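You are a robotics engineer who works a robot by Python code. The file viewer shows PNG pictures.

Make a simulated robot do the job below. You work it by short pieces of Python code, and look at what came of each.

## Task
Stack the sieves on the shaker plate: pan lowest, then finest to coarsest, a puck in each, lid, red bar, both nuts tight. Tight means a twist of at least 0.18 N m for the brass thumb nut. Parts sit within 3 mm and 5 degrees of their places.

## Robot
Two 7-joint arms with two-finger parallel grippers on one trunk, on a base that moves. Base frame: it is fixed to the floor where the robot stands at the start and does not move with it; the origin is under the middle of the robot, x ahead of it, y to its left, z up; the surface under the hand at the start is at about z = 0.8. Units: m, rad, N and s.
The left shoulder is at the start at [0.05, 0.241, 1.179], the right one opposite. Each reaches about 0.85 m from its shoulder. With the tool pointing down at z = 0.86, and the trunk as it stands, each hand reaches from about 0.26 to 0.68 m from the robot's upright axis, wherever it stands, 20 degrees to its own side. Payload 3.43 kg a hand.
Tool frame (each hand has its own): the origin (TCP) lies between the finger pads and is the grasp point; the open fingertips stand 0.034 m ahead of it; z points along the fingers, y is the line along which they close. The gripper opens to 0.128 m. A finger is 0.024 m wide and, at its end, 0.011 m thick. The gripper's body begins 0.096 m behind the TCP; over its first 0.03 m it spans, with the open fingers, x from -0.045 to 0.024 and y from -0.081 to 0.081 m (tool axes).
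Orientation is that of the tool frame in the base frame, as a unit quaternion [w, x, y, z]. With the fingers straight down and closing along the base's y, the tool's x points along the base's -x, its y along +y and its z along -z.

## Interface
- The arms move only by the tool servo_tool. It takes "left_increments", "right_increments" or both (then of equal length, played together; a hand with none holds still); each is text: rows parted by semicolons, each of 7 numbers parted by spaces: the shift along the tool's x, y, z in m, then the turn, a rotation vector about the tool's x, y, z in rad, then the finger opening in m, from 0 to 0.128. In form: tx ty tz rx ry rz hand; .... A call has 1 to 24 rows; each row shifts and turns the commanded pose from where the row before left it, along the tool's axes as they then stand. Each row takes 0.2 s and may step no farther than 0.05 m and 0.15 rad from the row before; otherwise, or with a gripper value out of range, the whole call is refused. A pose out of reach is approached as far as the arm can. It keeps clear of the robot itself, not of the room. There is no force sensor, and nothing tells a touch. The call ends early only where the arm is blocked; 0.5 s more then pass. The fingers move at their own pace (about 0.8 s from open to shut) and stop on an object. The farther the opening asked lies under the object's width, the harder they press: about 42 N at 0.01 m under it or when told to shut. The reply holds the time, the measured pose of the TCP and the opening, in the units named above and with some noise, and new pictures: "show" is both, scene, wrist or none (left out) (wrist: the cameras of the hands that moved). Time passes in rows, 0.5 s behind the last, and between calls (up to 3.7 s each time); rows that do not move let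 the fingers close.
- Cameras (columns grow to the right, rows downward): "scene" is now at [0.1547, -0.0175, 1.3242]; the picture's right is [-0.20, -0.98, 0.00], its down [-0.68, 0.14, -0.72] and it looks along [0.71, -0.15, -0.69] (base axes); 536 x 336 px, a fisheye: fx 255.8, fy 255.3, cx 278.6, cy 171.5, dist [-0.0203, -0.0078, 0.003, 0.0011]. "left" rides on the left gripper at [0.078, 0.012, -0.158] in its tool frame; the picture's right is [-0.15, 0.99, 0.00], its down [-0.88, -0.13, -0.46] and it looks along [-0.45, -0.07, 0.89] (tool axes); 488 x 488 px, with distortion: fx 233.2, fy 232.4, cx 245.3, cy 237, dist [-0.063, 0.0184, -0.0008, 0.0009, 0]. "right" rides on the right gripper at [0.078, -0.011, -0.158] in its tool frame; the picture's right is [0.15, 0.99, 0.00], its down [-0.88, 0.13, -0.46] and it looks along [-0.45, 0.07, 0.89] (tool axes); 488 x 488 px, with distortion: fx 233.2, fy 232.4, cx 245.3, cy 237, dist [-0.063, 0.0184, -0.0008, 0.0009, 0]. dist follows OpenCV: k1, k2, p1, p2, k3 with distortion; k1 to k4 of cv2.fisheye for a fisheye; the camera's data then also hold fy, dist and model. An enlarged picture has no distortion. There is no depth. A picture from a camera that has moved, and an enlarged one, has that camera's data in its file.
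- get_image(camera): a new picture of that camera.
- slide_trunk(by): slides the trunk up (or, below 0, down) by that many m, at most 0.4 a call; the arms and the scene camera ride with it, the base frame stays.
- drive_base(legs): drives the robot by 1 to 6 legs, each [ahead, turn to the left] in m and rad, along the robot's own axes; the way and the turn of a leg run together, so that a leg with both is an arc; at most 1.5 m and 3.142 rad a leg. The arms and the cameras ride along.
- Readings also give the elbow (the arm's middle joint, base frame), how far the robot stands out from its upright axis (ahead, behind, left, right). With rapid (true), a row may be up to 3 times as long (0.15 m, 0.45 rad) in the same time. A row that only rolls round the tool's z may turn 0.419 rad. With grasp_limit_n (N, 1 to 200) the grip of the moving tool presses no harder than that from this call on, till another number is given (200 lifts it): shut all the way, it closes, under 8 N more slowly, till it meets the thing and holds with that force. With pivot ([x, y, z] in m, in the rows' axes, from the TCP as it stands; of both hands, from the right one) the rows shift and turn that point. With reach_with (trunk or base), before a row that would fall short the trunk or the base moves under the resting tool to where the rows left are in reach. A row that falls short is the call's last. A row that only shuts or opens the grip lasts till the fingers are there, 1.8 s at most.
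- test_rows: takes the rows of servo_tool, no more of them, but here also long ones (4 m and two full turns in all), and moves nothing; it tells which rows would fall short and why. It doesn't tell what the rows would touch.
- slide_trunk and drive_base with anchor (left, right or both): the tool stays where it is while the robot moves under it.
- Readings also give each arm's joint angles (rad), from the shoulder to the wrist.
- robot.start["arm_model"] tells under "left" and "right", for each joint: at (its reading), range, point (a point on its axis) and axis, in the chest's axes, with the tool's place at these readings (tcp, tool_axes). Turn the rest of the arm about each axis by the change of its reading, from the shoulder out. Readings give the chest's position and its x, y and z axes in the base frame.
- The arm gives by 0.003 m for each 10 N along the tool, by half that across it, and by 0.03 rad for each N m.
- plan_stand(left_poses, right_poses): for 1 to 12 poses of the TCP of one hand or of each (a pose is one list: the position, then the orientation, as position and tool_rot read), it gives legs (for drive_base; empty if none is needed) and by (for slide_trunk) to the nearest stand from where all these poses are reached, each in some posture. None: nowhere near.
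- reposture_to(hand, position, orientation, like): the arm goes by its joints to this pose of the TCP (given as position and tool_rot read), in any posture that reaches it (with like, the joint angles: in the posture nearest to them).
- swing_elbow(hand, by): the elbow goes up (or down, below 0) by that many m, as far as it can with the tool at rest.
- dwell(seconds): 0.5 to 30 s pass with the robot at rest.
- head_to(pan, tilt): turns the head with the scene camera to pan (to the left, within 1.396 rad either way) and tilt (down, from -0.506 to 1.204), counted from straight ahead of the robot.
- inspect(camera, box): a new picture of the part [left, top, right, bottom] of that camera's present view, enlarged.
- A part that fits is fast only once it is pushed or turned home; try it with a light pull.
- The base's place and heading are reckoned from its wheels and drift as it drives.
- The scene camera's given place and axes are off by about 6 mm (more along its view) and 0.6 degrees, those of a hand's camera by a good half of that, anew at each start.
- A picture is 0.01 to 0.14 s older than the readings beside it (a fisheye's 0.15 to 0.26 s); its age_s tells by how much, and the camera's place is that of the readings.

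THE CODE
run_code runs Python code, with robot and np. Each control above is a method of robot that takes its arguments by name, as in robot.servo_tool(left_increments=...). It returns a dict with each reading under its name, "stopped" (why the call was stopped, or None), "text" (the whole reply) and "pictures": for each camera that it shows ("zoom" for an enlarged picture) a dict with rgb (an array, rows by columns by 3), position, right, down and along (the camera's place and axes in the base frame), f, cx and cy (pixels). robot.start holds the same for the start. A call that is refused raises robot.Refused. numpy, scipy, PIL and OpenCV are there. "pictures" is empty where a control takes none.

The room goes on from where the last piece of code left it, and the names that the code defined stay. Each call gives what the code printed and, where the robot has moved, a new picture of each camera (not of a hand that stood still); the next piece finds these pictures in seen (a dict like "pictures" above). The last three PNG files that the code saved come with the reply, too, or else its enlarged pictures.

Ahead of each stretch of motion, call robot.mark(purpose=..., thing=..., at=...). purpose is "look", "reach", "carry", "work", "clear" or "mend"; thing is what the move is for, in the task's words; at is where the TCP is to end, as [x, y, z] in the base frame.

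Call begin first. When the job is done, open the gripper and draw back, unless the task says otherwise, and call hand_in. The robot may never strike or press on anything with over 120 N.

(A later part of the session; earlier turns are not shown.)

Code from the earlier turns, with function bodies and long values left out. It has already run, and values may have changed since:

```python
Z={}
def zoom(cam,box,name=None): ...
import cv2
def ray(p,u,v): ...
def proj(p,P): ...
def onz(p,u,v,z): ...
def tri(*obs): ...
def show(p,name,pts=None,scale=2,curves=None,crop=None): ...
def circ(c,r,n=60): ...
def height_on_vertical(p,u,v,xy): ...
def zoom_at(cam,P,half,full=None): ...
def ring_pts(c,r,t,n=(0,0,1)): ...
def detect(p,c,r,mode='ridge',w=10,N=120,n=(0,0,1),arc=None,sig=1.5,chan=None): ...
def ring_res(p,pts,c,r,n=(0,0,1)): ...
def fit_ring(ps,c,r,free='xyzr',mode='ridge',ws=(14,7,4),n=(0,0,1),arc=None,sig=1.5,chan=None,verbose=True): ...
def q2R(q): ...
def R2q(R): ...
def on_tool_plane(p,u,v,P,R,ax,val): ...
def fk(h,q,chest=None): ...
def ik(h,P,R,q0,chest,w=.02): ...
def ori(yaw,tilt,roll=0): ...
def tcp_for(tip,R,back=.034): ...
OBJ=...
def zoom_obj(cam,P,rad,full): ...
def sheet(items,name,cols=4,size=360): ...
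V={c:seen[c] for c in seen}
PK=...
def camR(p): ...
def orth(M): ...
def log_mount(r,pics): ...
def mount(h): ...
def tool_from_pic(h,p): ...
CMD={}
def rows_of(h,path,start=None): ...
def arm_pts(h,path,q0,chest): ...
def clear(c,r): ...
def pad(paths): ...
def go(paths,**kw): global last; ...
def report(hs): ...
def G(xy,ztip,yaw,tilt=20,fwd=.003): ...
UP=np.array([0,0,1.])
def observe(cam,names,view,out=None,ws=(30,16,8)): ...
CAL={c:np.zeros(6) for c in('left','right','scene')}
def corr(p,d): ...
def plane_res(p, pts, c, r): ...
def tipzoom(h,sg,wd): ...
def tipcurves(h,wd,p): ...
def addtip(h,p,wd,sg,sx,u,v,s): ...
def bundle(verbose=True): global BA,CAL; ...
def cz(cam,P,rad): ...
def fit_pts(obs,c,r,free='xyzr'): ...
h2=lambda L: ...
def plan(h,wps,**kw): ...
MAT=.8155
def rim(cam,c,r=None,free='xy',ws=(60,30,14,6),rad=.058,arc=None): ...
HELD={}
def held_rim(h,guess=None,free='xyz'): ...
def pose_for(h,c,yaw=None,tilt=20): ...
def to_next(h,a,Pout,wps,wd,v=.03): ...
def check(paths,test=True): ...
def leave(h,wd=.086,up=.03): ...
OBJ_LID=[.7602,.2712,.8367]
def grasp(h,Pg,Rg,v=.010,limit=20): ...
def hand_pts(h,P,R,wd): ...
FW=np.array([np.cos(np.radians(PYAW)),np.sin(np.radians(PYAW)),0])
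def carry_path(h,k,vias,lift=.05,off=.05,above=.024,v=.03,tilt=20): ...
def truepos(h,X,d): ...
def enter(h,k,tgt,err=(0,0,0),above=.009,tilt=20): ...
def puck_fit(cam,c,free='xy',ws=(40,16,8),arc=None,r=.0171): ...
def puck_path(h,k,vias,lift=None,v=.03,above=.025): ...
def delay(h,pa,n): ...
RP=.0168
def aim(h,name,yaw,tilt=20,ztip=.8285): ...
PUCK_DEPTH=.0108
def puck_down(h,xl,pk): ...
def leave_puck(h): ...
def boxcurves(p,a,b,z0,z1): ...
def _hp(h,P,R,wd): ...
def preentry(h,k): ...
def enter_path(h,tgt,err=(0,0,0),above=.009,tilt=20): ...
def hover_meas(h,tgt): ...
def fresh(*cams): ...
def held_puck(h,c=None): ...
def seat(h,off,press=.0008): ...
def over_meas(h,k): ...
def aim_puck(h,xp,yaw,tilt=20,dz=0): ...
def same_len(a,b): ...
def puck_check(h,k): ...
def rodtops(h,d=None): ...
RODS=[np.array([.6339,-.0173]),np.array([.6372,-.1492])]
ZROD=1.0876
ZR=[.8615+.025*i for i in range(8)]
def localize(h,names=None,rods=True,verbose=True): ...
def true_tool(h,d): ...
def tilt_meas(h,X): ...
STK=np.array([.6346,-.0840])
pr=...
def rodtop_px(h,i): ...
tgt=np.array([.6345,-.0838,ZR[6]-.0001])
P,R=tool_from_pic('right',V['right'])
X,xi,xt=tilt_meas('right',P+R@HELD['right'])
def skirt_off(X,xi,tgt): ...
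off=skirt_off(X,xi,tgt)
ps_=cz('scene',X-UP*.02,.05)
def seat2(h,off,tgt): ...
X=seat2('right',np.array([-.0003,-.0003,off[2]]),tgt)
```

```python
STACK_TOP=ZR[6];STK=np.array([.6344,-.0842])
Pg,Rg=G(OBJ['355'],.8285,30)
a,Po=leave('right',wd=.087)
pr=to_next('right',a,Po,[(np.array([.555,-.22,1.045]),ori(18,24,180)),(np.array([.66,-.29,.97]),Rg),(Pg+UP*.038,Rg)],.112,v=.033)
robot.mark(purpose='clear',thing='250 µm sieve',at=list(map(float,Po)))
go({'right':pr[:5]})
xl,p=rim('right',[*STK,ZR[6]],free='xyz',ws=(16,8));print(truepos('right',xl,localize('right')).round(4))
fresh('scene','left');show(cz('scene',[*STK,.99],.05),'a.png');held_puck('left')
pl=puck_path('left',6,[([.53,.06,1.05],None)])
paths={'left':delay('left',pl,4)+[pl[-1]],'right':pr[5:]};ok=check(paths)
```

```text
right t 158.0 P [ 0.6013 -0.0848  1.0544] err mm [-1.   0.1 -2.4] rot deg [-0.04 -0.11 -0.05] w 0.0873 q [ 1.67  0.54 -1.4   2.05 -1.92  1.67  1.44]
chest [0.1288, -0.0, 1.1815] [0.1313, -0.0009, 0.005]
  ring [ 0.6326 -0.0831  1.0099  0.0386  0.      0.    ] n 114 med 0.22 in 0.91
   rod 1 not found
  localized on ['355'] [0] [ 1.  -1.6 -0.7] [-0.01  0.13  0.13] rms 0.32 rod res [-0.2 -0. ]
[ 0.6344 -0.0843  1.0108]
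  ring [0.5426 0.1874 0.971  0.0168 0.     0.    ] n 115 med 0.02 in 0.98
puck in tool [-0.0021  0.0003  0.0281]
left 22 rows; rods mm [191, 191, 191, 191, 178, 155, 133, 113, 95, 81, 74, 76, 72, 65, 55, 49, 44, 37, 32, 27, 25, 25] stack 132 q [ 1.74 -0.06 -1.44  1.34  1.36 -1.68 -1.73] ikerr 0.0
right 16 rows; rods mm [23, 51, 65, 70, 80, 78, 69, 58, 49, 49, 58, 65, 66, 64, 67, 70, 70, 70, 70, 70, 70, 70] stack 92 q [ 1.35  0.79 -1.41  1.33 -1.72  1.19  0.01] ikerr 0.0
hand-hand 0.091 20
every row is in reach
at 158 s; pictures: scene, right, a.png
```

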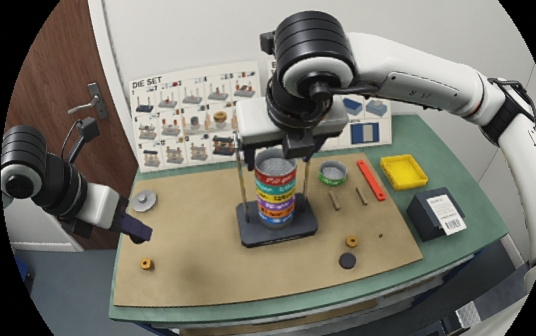

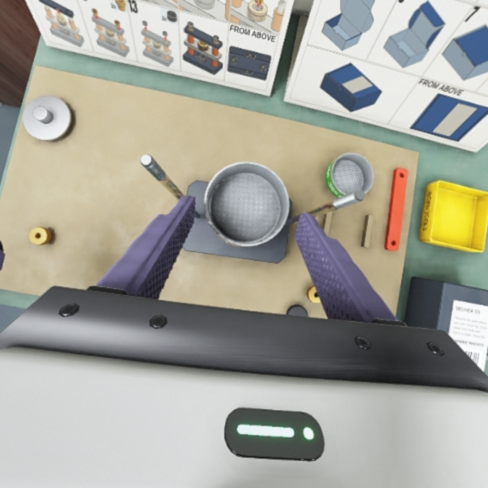

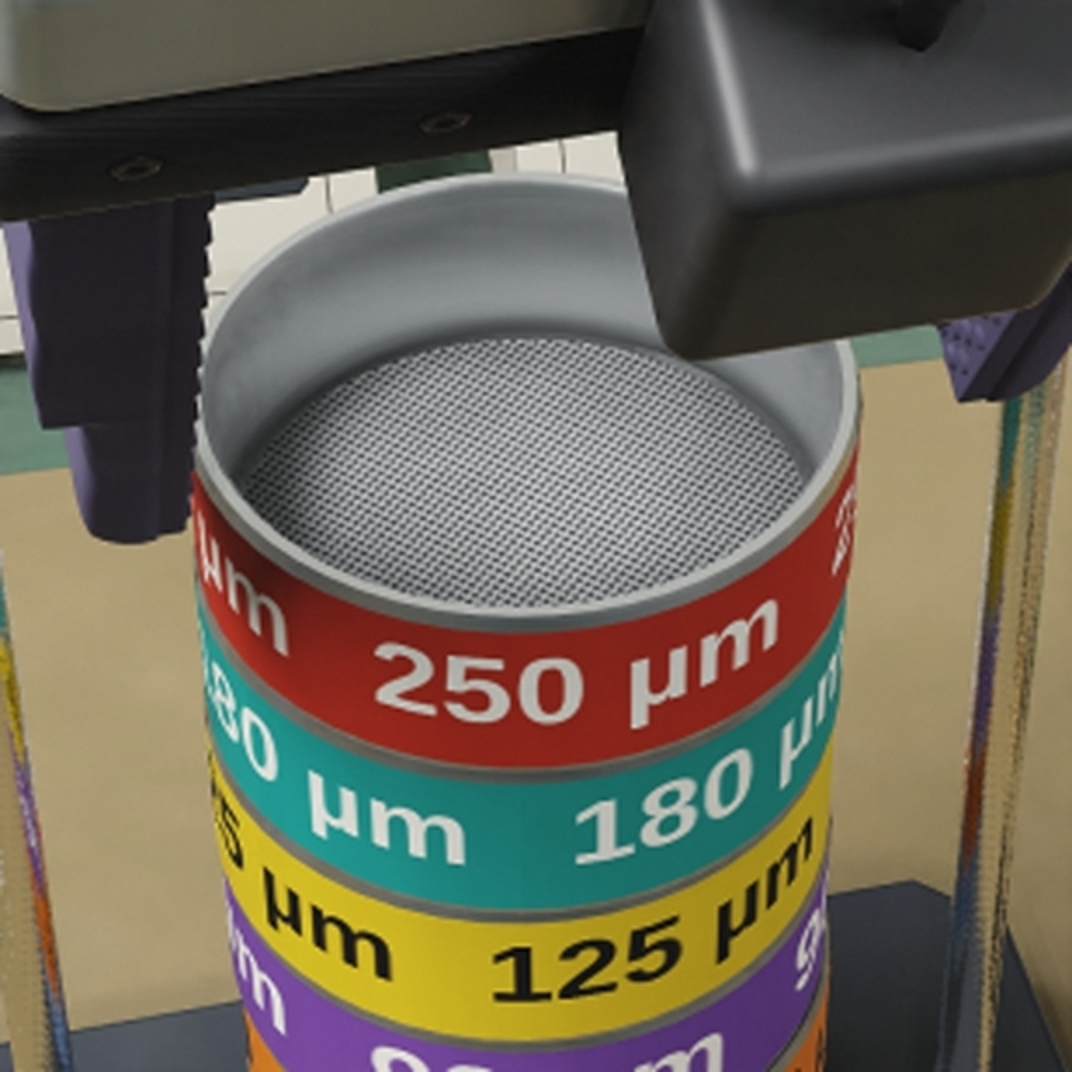

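```python
ZR[6]=1.0110;ZR[7]=1.0360
robot.mark(purpose='carry',thing='puck',at=list(map(float,pose_for('left',[*STK,ZR[6]-PUCK_DEPTH])[0])))
go(paths)
xl,pk=over_meas('left',6)
Pg2,Rg=aim('right','355',30)
assert np.linalg.norm(Pg2-Pg)<.005 and np.linalg.norm((pk-xl[:3])[:2])<.004
xl2=xl.copy();xl2[2]+=.0005
pl,pr=same_len(puck_down('left',xl2,pk),plan('right',[(Pg2+UP*.0005,Rg,.112)],v=.008))
pl+=[pl[-1],(pl[-1][0],pl[-1][1],.0415)];pr+=[pr[-1],(pr[-1][0],Rg,0.)]
go({'left':pl,'right':pr},grasp_limit_n=20)
puck_check('left',6);x,p=held_rim('right',np.array([.002,0,.018]))
```

```text
left t 162.7 P [ 0.6283 -0.0836  1.0645] err mm [1.6 0.5 0.8] rot deg [-0.12 -0.3   0.04] w 0.0362 q [ 1.76 -0.06 -1.46  1.34  1.39 -1.65 -1.73]
right t 162.7 P [ 0.7453 -0.2699  0.8981] err mm [ 1.3  1.8 -0.3] rot deg [-0.02  0.06  0.06] w 0.1124 q [ 1.34  0.79 -1.39  1.33 -1.74  1.2   0.  ]
chest [0.1289, 0.0001, 1.1813] [0.1313, -0.0009, 0.005]
  ring [ 0.6342 -0.0836  1.0115  0.0386  0.      0.    ] n 86 med 0.13 in 0.94
puck [ 0.6361 -0.0837  1.0374] off mm [ 1.9 -0.1 25.9]
  ring [ 0.7517 -0.2658  0.845   0.0386  0.      0.    ] n 120 med 0.04 in 1.0
left t 167.0 P [ 0.6274 -0.0846  1.0294] err mm [ 2.6 -0.6  1.9] rot deg [-0.15 -0.16  0.07] w 0.0415 q [ 1.72 -0.05 -1.52  1.38  1.36 -1.6  -1.7 ]
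right t 167.0 P [ 0.7427 -0.2713  0.8604] err mm [-0.8 -0.1 -0.5] rot deg [-0.1   0.11  0.12] w 0.0792 q [ 1.3   0.78 -1.44  1.31 -1.74  1.12  0.  ]
chest [0.1282, -0.0011, 1.1769] [0.1313, -0.0009, 0.005]
  ring [ 0.6344 -0.084   1.0114  0.0386  0.      0.    ] n 89 med 0.03 in 0.99
  ring [ 0.6353 -0.084   1.0008  0.0168  0.      0.    ] n 120 med 0.02 in 1.0
puck vs rim mm [  0.9   0.  -10.6]
  ring [ 0.7504 -0.2663  0.845   0.0386  0.      0.    ] n 112 med 0.19 in 0.99
in tool [ 0.0034 -0.0005  0.0177]
at 167 s; pictures: scene, right, left, a.png
```

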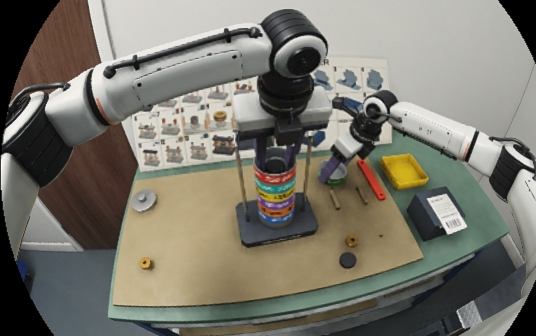

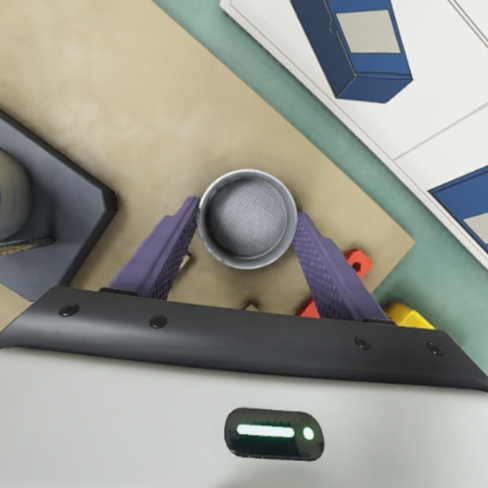

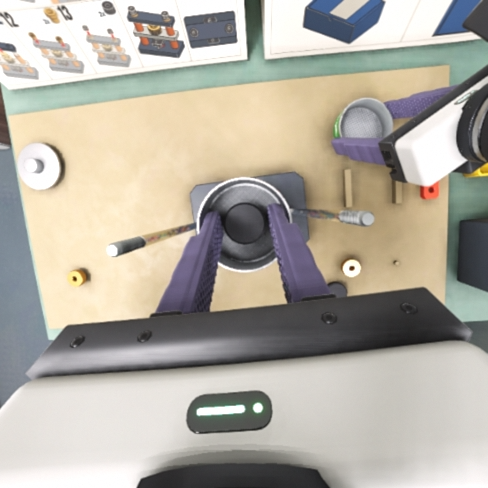

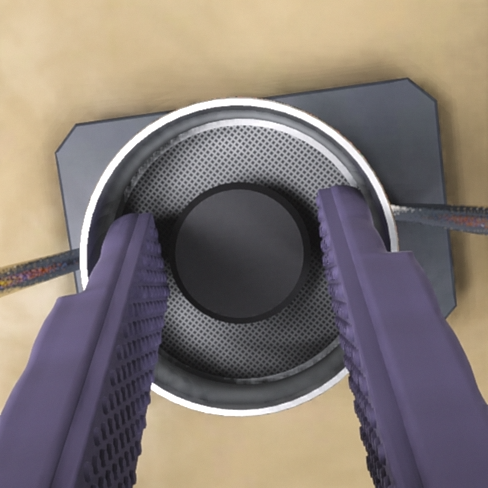

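```python
ONMAT=[]
Pg,Rg=G(OBJ_LID,.8235+.0015+.0021,0,tilt=10,fwd=.001)
a,Po=leave_puck('left')
pl=to_next('left',a,Po,[(np.array([.555,.09,1.05]),ori(-5,16,180)),(np.array([.69,.23,.96]),Rg),(Pg+UP*.035,Rg)],.05,v=.035)
robot.mark(purpose='clear',thing='puck',at=list(map(float,Po)))
go({'left':pl[:4]})
pr=carry_path('right',7,[([.665,-.29,1.0],ori(25,20,180)),([.55,-.22,1.07],ori(12,20,180))],v=.032)
paths={'left':pl[4:],'right':delay('right',pr,2)}
if check(paths):
    robot.mark(purpose='carry',thing='355 µm sieve',at=list(map(float,pose_for('right',[*STK,ZR[7]])[0])))
```

```text
left t 168.3 P [ 0.6263 -0.0841  1.0604] err mm [ 1.5 -0.2  0.9] rot deg [-0.16 -0.18  0.13] w 0.0415 q [ 1.77 -0.05 -1.48  1.35  1.4  -1.64 -1.73]
chest [0.1282, -0.0011, 1.1769] [0.1313, -0.0009, 0.005]
left 18 rows; rods mm [30, 51, 69, 68, 69, 62, 68, 83, 94, 86, 91, 106, 129, 150, 168, 186, 202, 210, 210, 210] stack 137 q [ 1.44  0.6  -1.5   1.11  1.39 -1.37 -2.62] ikerr 0.0
right 20 rows; rods mm [70, 70, 70, 68, 64, 62, 65, 67, 67, 56, 54, 54, 53, 47, 45, 51, 50, 42, 37, 37] stack 9 q [ 1.76  0.52 -1.38  1.97 -1.65  1.72  1.4 ] ikerr 0.0
hand-hand 0.112 0
every row is in reach
at 168 s; pictures: scene, left
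```

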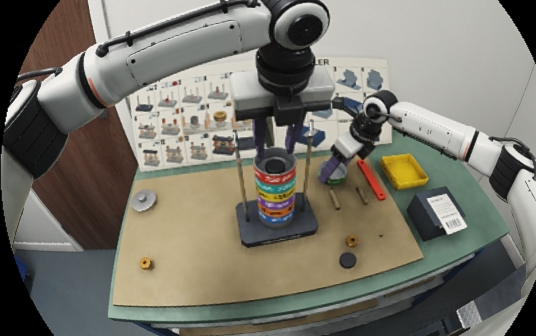

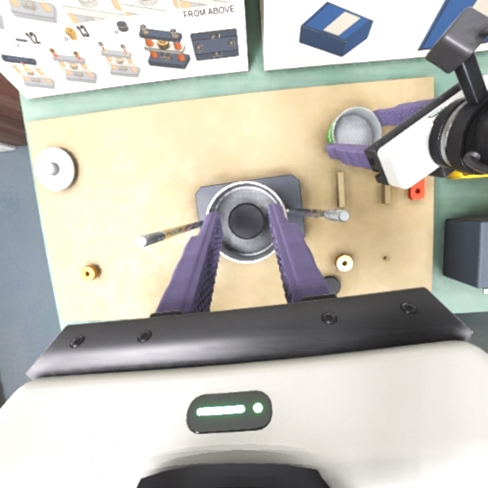

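```python
go(paths)
L=preentry('right',7)
lz=cz('left',[.760,.2715,.83],.05);show(lz,'b.png',curves=[circ(OBJ_LID,.0118,24),circ([*OBJ_LID[:2],.8235],.04)])
```

```text
left t 173.0 P [0.7558 0.2721 0.8975] err mm [0.5 0.9 1.9] rot deg [-0.14  0.09 -0.15] w 0.0495 q [ 1.44  0.6  -1.51  1.1   1.4  -1.36 -2.63]
right t 173.0 P [ 0.5745 -0.0863  1.0758] err mm [-0.7  0.3  0.3] rot deg [-0.07  0.15 -0.08] w 0.0792 q [ 1.74  0.52 -1.36  1.98 -1.67  1.74  1.4 ]
chest [0.1283, -0.0003, 1.18] [0.1313, -0.0009, 0.005]
  ring [ 0.5839 -0.0855  1.0601  0.0386  0.      0.    ] n 111 med 0.22 in 0.98
in tool [ 0.0035 -0.0005  0.0179]
  ring [ 0.6329 -0.0809  1.0103  0.0386  0.      0.    ] n 64 med 0.02 in 1.0
   rod 1 not found
  localized on [] [0] [ 2.2 -0.9  0.1] [0.04 0.06 0.04] rms 0.71 rod res [-0.1  0.1]
lower true [ 0.6343 -0.0831  1.0103] held true [ 0.5853 -0.0876  1.06  ]
at 173 s; pictures: scene, right, left, a.png, b.png
```

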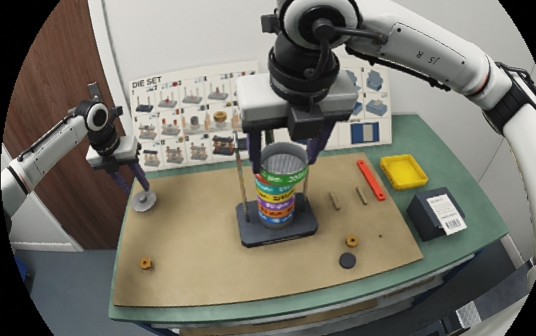

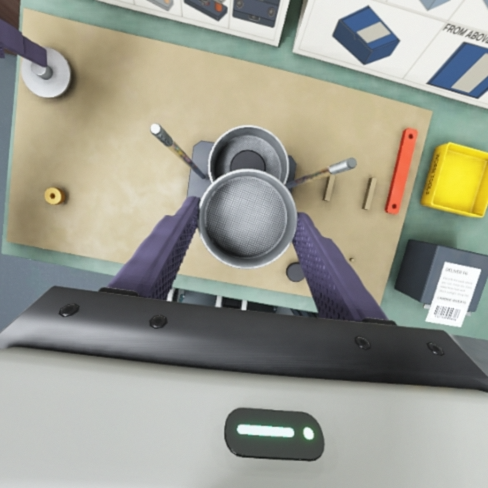

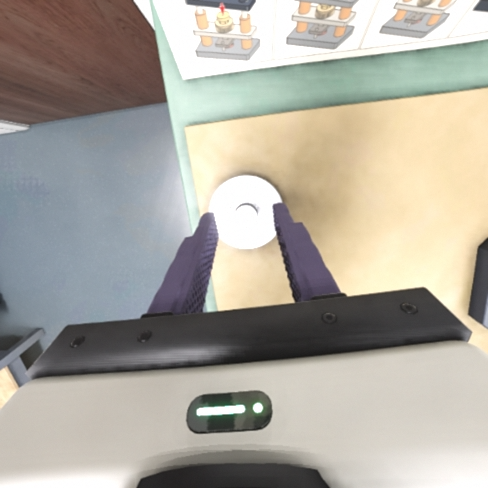

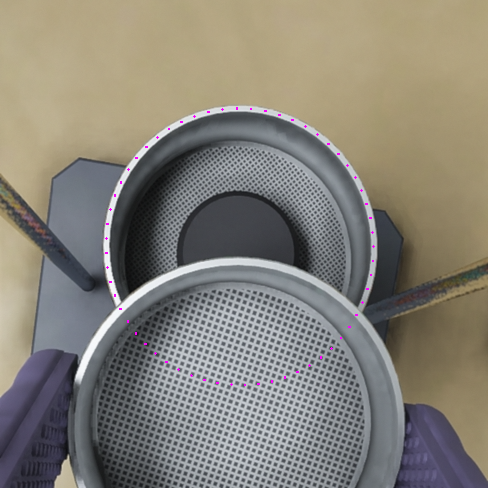

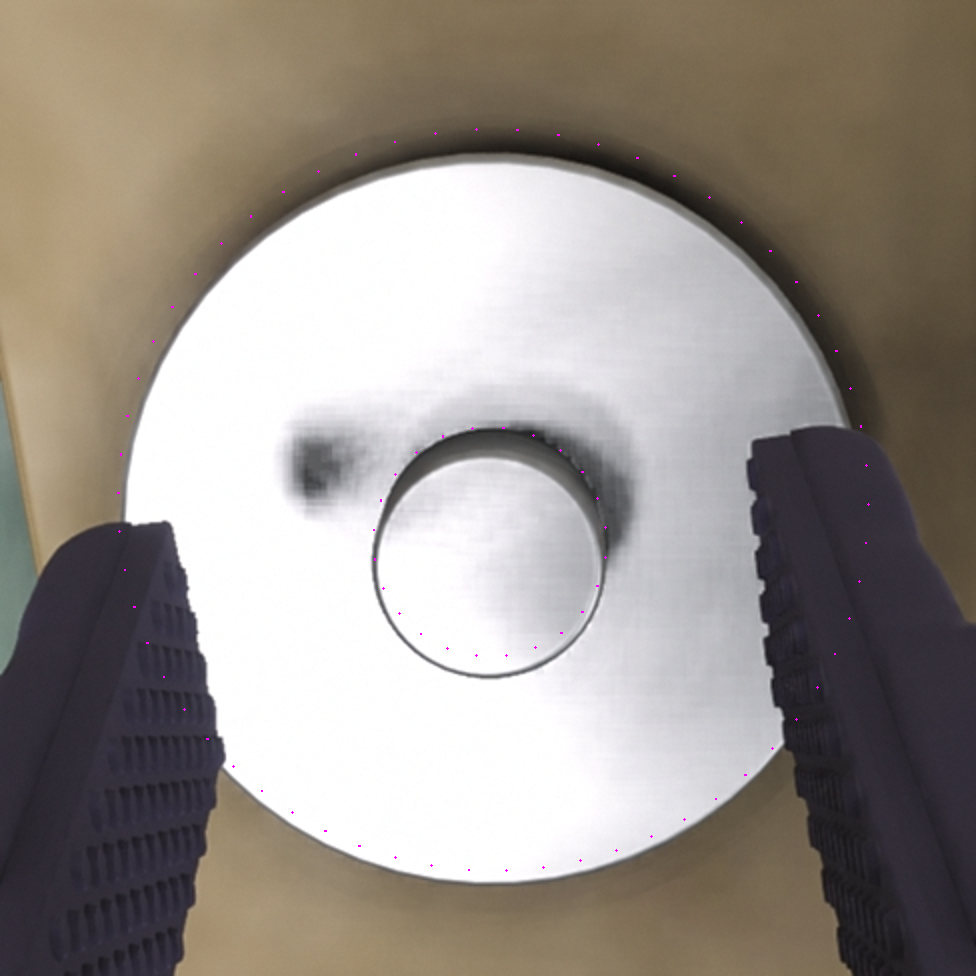

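```python
xd=fit_ring(lz,[.758,.2712,.8235],.039,'xyr',mode='down',ws=(14,8,4),sig=1.5)
RL=xd[3]
P,R=tool_from_pic('left',V['left']);e=P-CMD['left'][0]
Pg,Rg=G(xd[:2]-e[:2]*.6,.8235+.0010+.0021,0,tilt=10,fwd=.001)
tgt=np.array([.6345,-.0839,ZR[7]])
pl,pr=same_len(plan('left',[(Pg,Rg,.05)],v=.007),enter_path('right',tgt,(.0008,-.001,0),above=.011))
go({'left':pl,'right':pr})
robot.mark(purpose='reach',thing='lid',at=list(map(float,Pg)))
go({'left':[(Pg,Rg,0.)]},grasp_limit_n=20)
fresh('right');P,R=tool_from_pic('right',V['right'])
X,xi,xt=tilt_meas('right',P+R@HELD['right']);off=skirt_off(X,xi,tgt)
ps_=cz('scene',X-UP*.02,.05)
e1=fit_ring(ps_,X-UP*.002,.04,'xy',mode='up',chan=(-.5,1,-.5),ws=(10,5),arc=[(115,235)],sig=1.2)
e2=fit_ring(ps_,[*STK,ZR[6]-.002],.04,'xy',mode='up',chan=(1,-.5,-.5),ws=(10,5),arc=[(115,235)],sig=1.2)
lz=cz('left',[*xd[:2],.83],.05);xd2=fit_ring(lz,xd[:3],RL,'xyz',mode='down',ws=(20,8,4),sig=1.5);show(lz,'b.png',curves=[circ(xd2[:3],RL)],scale=1)
```

```text
ring [0.758  0.2717 0.8235 0.0391 0.     0.    ] n 88 med 0.29 in 0.83
left t 174.9 P [0.7544 0.2701 0.8619] err mm [ 1.7 -1.1  1.9] rot deg [-0.1  -0.01 -0.08] w 0.0495 q [ 1.38  0.59 -1.51  1.09  1.37 -1.3  -2.63]
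right t 174.9 P [ 0.6227 -0.083   1.0621] err mm [-1.7  0.7 -0.6] rot deg [ 0.04  0.15 -0.  ] w 0.0792 q [ 1.7   0.48 -1.39  1.81 -1.74  1.68  1.26]
chest [0.1283, -0.0002, 1.18] [0.1313, -0.0009, 0.005]
left t 177.1 P [0.754  0.2724 0.8614] err mm [1.2 1.3 1.3] rot deg [-0.02  0.03 -0.11] w 0.023 q [ 1.38  0.59 -1.51  1.09  1.37 -1.3  -2.63]
chest [0.1283, -0.0002, 1.18] [0.1312, -0.0009, 0.005]
  ring [ 0.6318 -0.0821  1.0465  0.0386  0.      0.    ] n 110 med 0.24 in 0.99
in tool [ 0.0034 -0.0005  0.0181]
  localized on [] [0, 1] [ 1.3 -1.2 -0.8] [0.04 0.05 0.09] rms 0.57 rod res [-0.3 -0.   0.2  0.1]
  ring [ 0.6317 -0.0829  1.0483  0.0386  0.0026 -0.0019] n 106 med 0.48 in 0.79
  ring [ 0.6337 -0.0833  1.0256  0.0355  0.      0.    ] n 102 med 0.44 in 0.93
rim [ 0.6335 -0.0833  1.0471] mesh ring [ 0.6337 -0.0833  1.0256]
skirt off mm [-0.7  0.6 11.1]
  ring [ 0.6331 -0.0832  1.0451  0.04    0.      0.    ] n 40 med 0.01 in 1.0
  ring [ 0.634  -0.0835  1.009   0.04    0.      0.    ] n 40 med 0.02 in 1.0
  ring [0.758  0.272  0.8243 0.0391 0.     0.    ] n 88 med 0.45 in 0.82
at 177 s; pictures: scene, right, left, a.png, b.png
```

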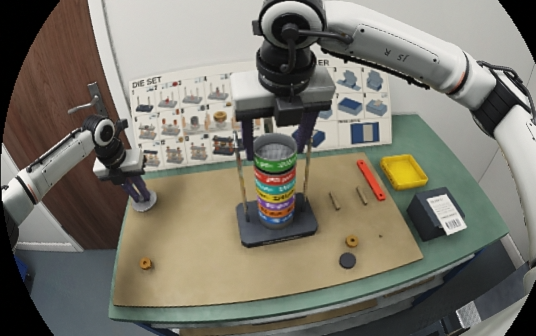

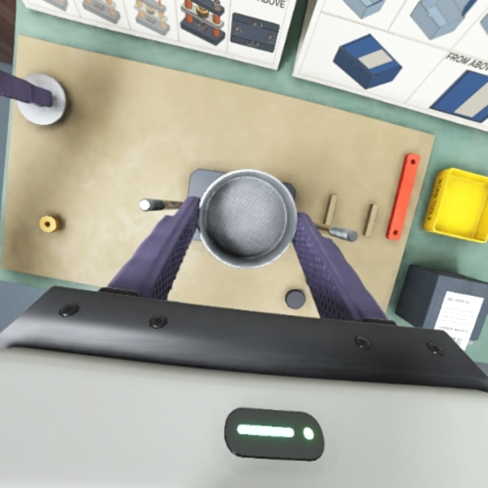

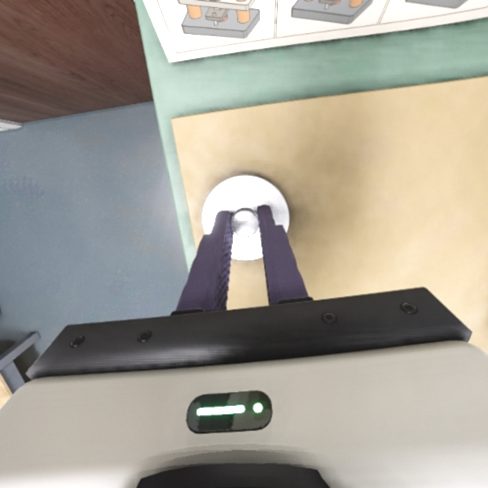

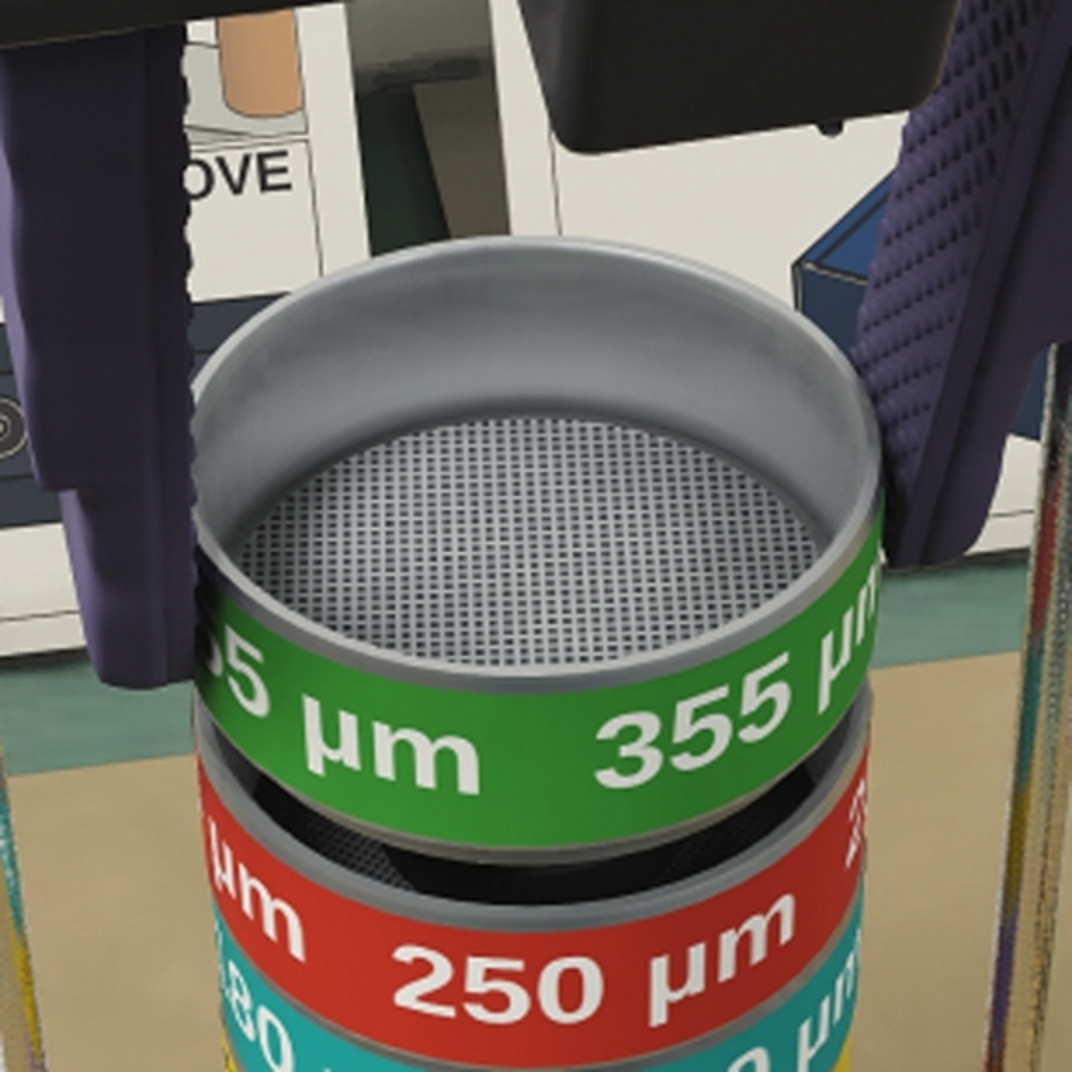

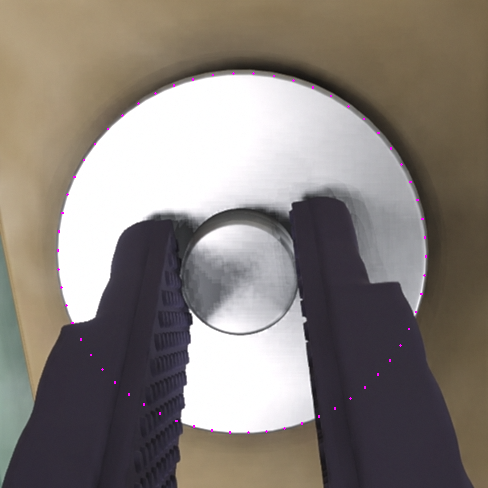

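```python
P,R=tool_from_pic('left',V['left']) if fresh('left') is None else 0
HELD['left']=R.T@(xd2[:3]-P);print('lid in tool',HELD['left'].round(4))
robot.mark(purpose='carry',thing='355 µm sieve',at=list(map(float,pose_for('right',tgt)[0])))
X=seat2('right',np.array([-.0008,.0003,off[2]]),tgt)
```

```text
lid in tool [-0.0025  0.0004  0.0373]
right t 178.1 P [ 0.6239 -0.0832  1.0546] err mm [-1.2  0.9 -0.4] rot deg [0.08 0.01 0.07] w 0.0792 q [ 1.69  0.49 -1.4   1.81 -1.75  1.66  1.27]
chest [0.1283, -0.0002, 1.18] [0.1313, -0.0009, 0.005]
  ring [ 0.6332 -0.0823  1.0388  0.0386  0.      0.    ] n 110 med 0.2 in 0.98
in tool [ 0.0034 -0.0005  0.0181]
  localized on [] [0, 1] [ 1.8 -0.5 -0.9] [0.02 0.06 0.13] rms 0.62 rod res [-0.4 -0.   0.2  0.2]
  ring [ 0.6345 -0.0842  1.0182  0.0354  0.      0.    ] n 103 med 0.45 in 0.9
skirt off mm [ 0.1 -0.3  3.7]
right t 178.8 P [ 0.6239 -0.0825  1.0509] err mm [-1.2  1.6 -0.1] rot deg [0.03 0.11 0.08] w 0.0792 q [ 1.68  0.49 -1.4   1.82 -1.76  1.66  1.27]
chest [0.1283, -0.0002, 1.18] [0.1313, -0.0009, 0.005]
  ring [ 0.6332 -0.0816  1.035   0.0386  0.      0.    ] n 110 med 0.23 in 0.98
in tool [ 0.0034 -0.0005  0.0181]
  localized on [] [0, 1] [ 1.8 -0.  -0.8] [-0.    0.06  0.12] rms 0.59 rod res [-0.3 -0.   0.3  0.2]
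held true [ 0.6336 -0.0835  1.0359]
at 179 s; pictures: scene, right, a.png
```

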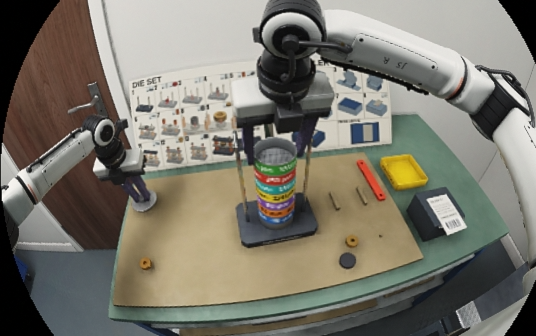

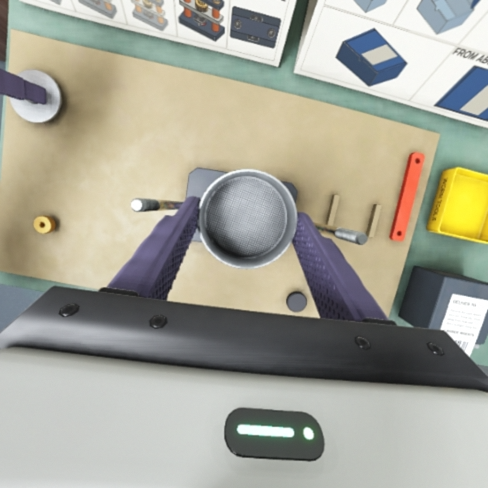

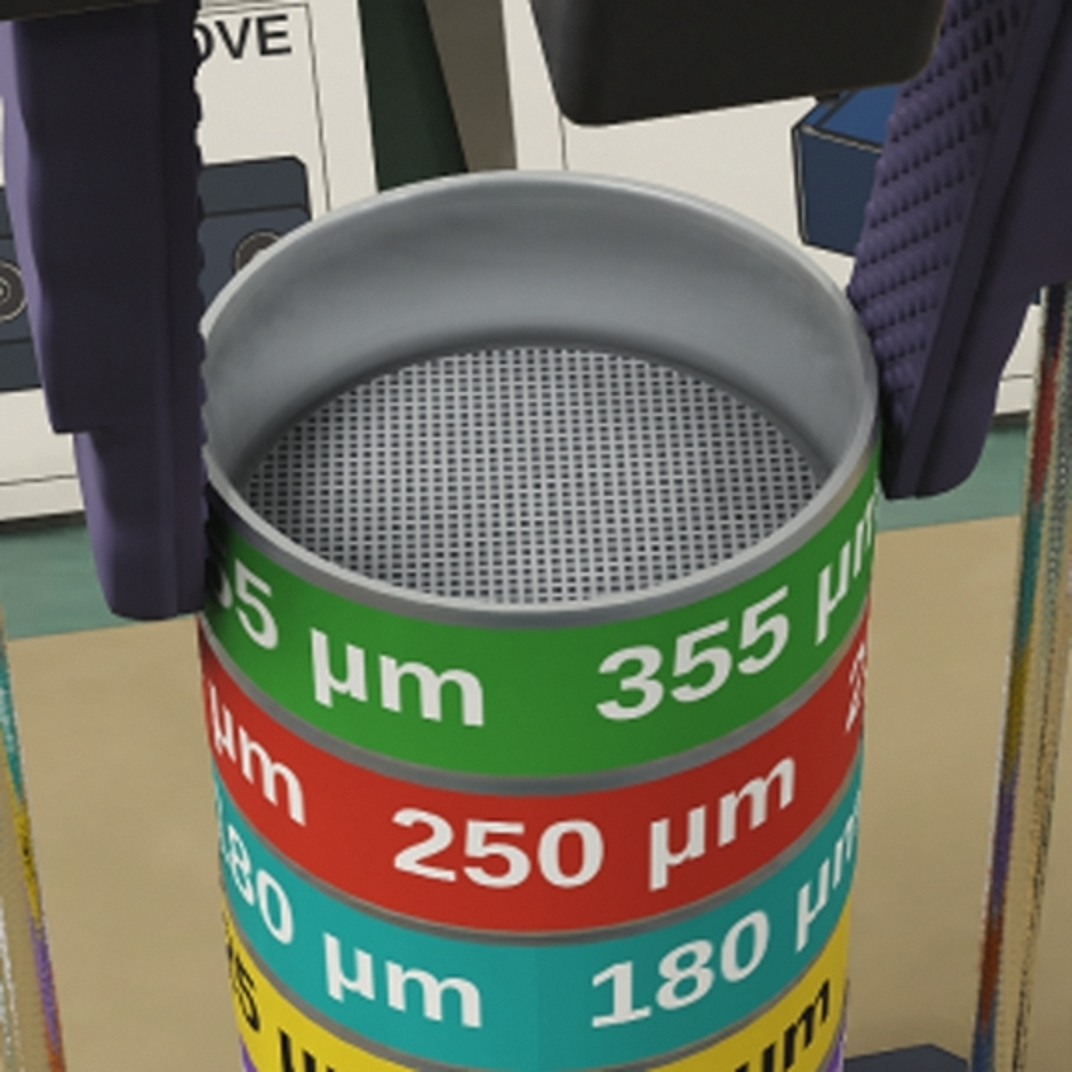

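```python
STACK_TOP=ZR[7];STK=np.array([.6342,-.0837])
PK['R1']=[.4895,-.214,.8258]
Pg,Rg=G(PK['R1'],MAT+.0013+.0021,5,tilt=10,fwd=.002)
a,Po=leave('right',wd=.086)
pr=to_next('right',a,Po,[(np.array([.515,-.18,1.02]),ori(5,12,180)),(Pg+UP*.07,Rg),(Pg+UP*.035,Rg)],.056,v=.03)
robot.mark(purpose='clear',thing='355 µm sieve',at=list(map(float,Po)))
go({'right':pr[:5]})
xl,p=rim('right',[*STK,ZR[7]],free='xyz',ws=(16,8));print(truepos('right',xl,localize('right')).round(4))
pl=plan('left',[(CMD['left'][0]+UP*.04,CMD['left'][1],0),(np.array([.64,.22,1.04]),ori(0,10,180),0)],v=.022)
paths={'left':pl,'right':pr[5:]+[pr[-1]]}
if check(paths):
    robot.mark(purpose='reach',thing='puck',at=list(map(float,Pg)))
    go(paths)
    xp,p=puck_fit('right',PK['R1'],r=RP);show(p,'b.png',curves=[circ(xp[:3],RP)],scale=1)
    fresh('scene');show(cz('scene',[*STK,.94],.13),'a.png')
```

```text
right t 180.6 P [ 0.6067 -0.0844  1.082 ] err mm [-0.4  0.2  1. ] rot deg [ 0.05 -0.16  0.03] w 0.0859 q [ 1.76  0.5  -1.38  1.85 -1.67  1.7   1.3 ]
chest [0.1295, 0.001, 1.1766] [0.1313, -0.0009, 0.005]
  ring [ 0.633  -0.0818  1.0359  0.0386  0.      0.    ] n 113 med 0.27 in 1.0
  localized on [] [0, 1] [ 1.6 -0.4 -0.4] [0.02 0.05 0.15] rms 0.56 rod res [-0.4  0.   0.3  0.1]
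[ 0.6338 -0.0836  1.0363]
left 12 rows; rods mm [209, 208, 203, 194, 186, 179, 172, 166, 162, 158, 157, 157, 157, 157] stack 203 q [ 1.67  0.78 -1.4   1.71  1.53 -1.69 -2.22] ikerr 0.0
right 14 rows; rods mm [21, 47, 71, 78, 85, 96, 101, 96, 85, 81, 81, 83, 83, 83] stack 91 q [ 1.36  1.06 -1.57  2.35 -1.94  1.45  1.22] ikerr 0.0
hand-hand 0.246 0
every row is in reach
left t 184.1 P [0.6412 0.2204 1.0427] err mm [1.2 0.4 2.7] rot deg [-0.05  0.05 -0.18] w 0.023 q [ 1.67  0.78 -1.4   1.7   1.53 -1.69 -2.23]
right t 184.1 P [ 0.4843 -0.2148  0.8878] err mm [-1.3 -0.4  0.4] rot deg [-0.06  0.29  0.4 ] w 0.0552 q [ 1.32  1.06 -1.54  2.34 -1.95  1.46  1.21]
chest [0.1297, 0.0002, 1.1811] [0.1313, -0.0009, 0.005]
  ring [ 0.4903 -0.2144  0.8258  0.0168  0.      0.    ] n 120 med 0.53 in 1.0
at 184 s; pictures: scene, right, left, b.png, a.png
```

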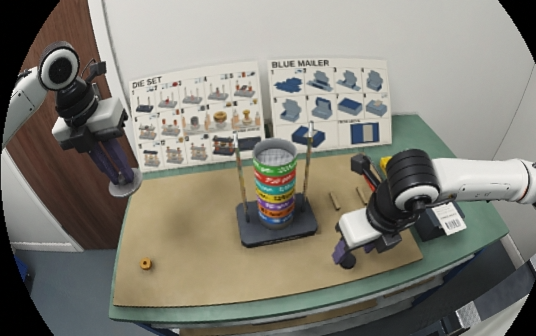

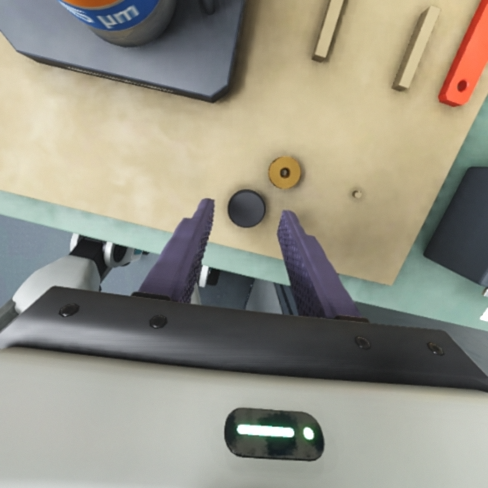

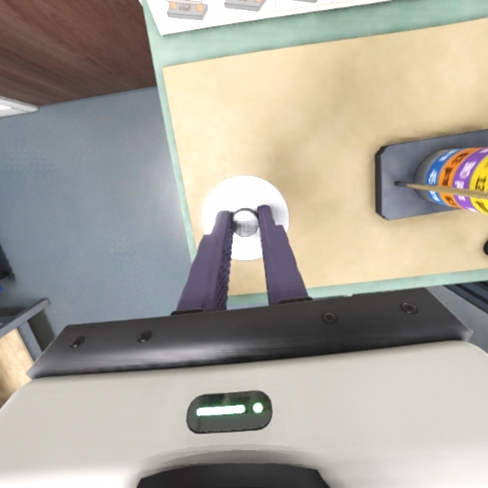

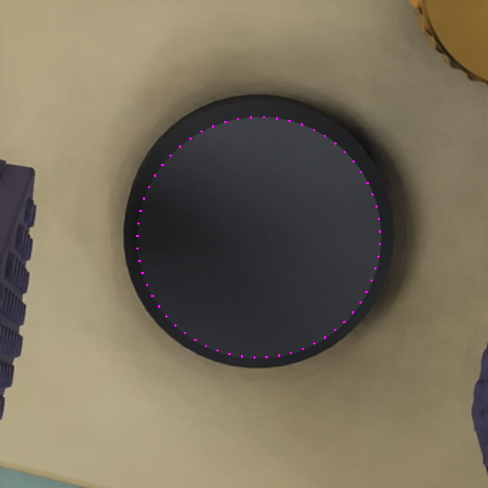

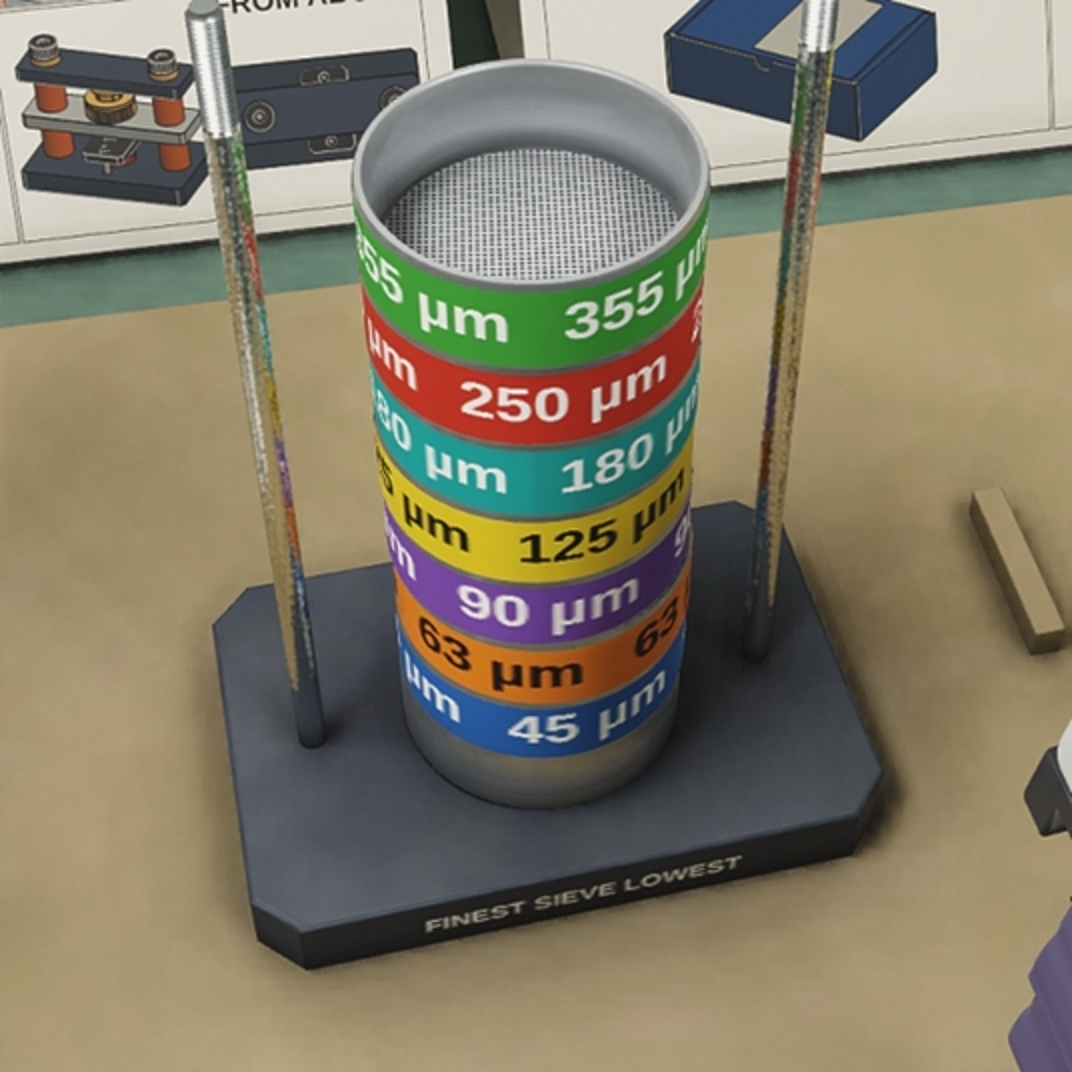

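```python
nz1=cz('right',[.535,-.241,.826],.024);Z['nutR1']=nz1
nz3=cz('scene',[.556,.237,.826],.024);Z['nutLs']=nz3
Pg,Rg=aim_puck('right',xp,5,tilt=10)
grasp('right',Pg,Rg,v=.007)
P,R=tool_from_pic('right',V['right']);c=P+R@np.array([-.001,0,.028])
p=cz('right',c,.034);x=fit_ring(p,c,RP,'xy',mode='down',ws=(24,12),verbose=False);x=fit_ring(p,x[:3],RP,'xyz',mode='down',ws=(8,4));HELD['right']=R.T@(x[:3]-P);print('puck in tool',HELD['right'].round(4))
nz2=cz('right',[.535,-.241,.826],.024);Z['nutR2']=nz2
Pe,Re=pose_for('right',[*STK,ZR[7]+.025],tilt=10)
P0,R0_,_=CMD['right']
pr=plan('right',[(P0+UP*.05,R0_,0),(np.array([.52,-.16,1.05]),Re,0),(Pe-FW*.075+[0,-.008,.006],Re,0),(Pe-FW*.04+UP*.003,Re,0)],v=.03)
pr+=plan('right',[(Pe,Re,0)],v=.014,start=pr[-1])
ok=check({'right':pr})
show(nz1,'a.png');show(nz2,'b.png');show(nz3,'c.png')
```

```text
right t 187.7 P [ 0.4855 -0.2145  0.8525] err mm [-2.  -0.   0.1] rot deg [-0.33 -0.04  0.27] w 0.0367 q [ 1.24  1.04 -1.59  2.31 -2.07  1.4   1.22]
chest [0.1297, 0.0002, 1.1811] [0.1313, -0.0009, 0.005]
  ring [ 0.4903 -0.2134  0.8269  0.0168  0.      0.    ] n 120 med 0.02 in 0.99
puck in tool [ 0.0004 -0.0008  0.026 ]
right 18 rows; rods mm [82, 80, 75, 73, 79, 91, 101, 95, 82, 71, 60, 48, 42, 39, 34, 30, 28, 27] stack 86 q [ 1.73  0.41 -1.35  1.58 -1.58  1.78  1.13] ikerr 0.0
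hand-hand 0.142 17
every row is in reach
at 188 s; pictures: scene, right, a.png, b.png, c.png
```

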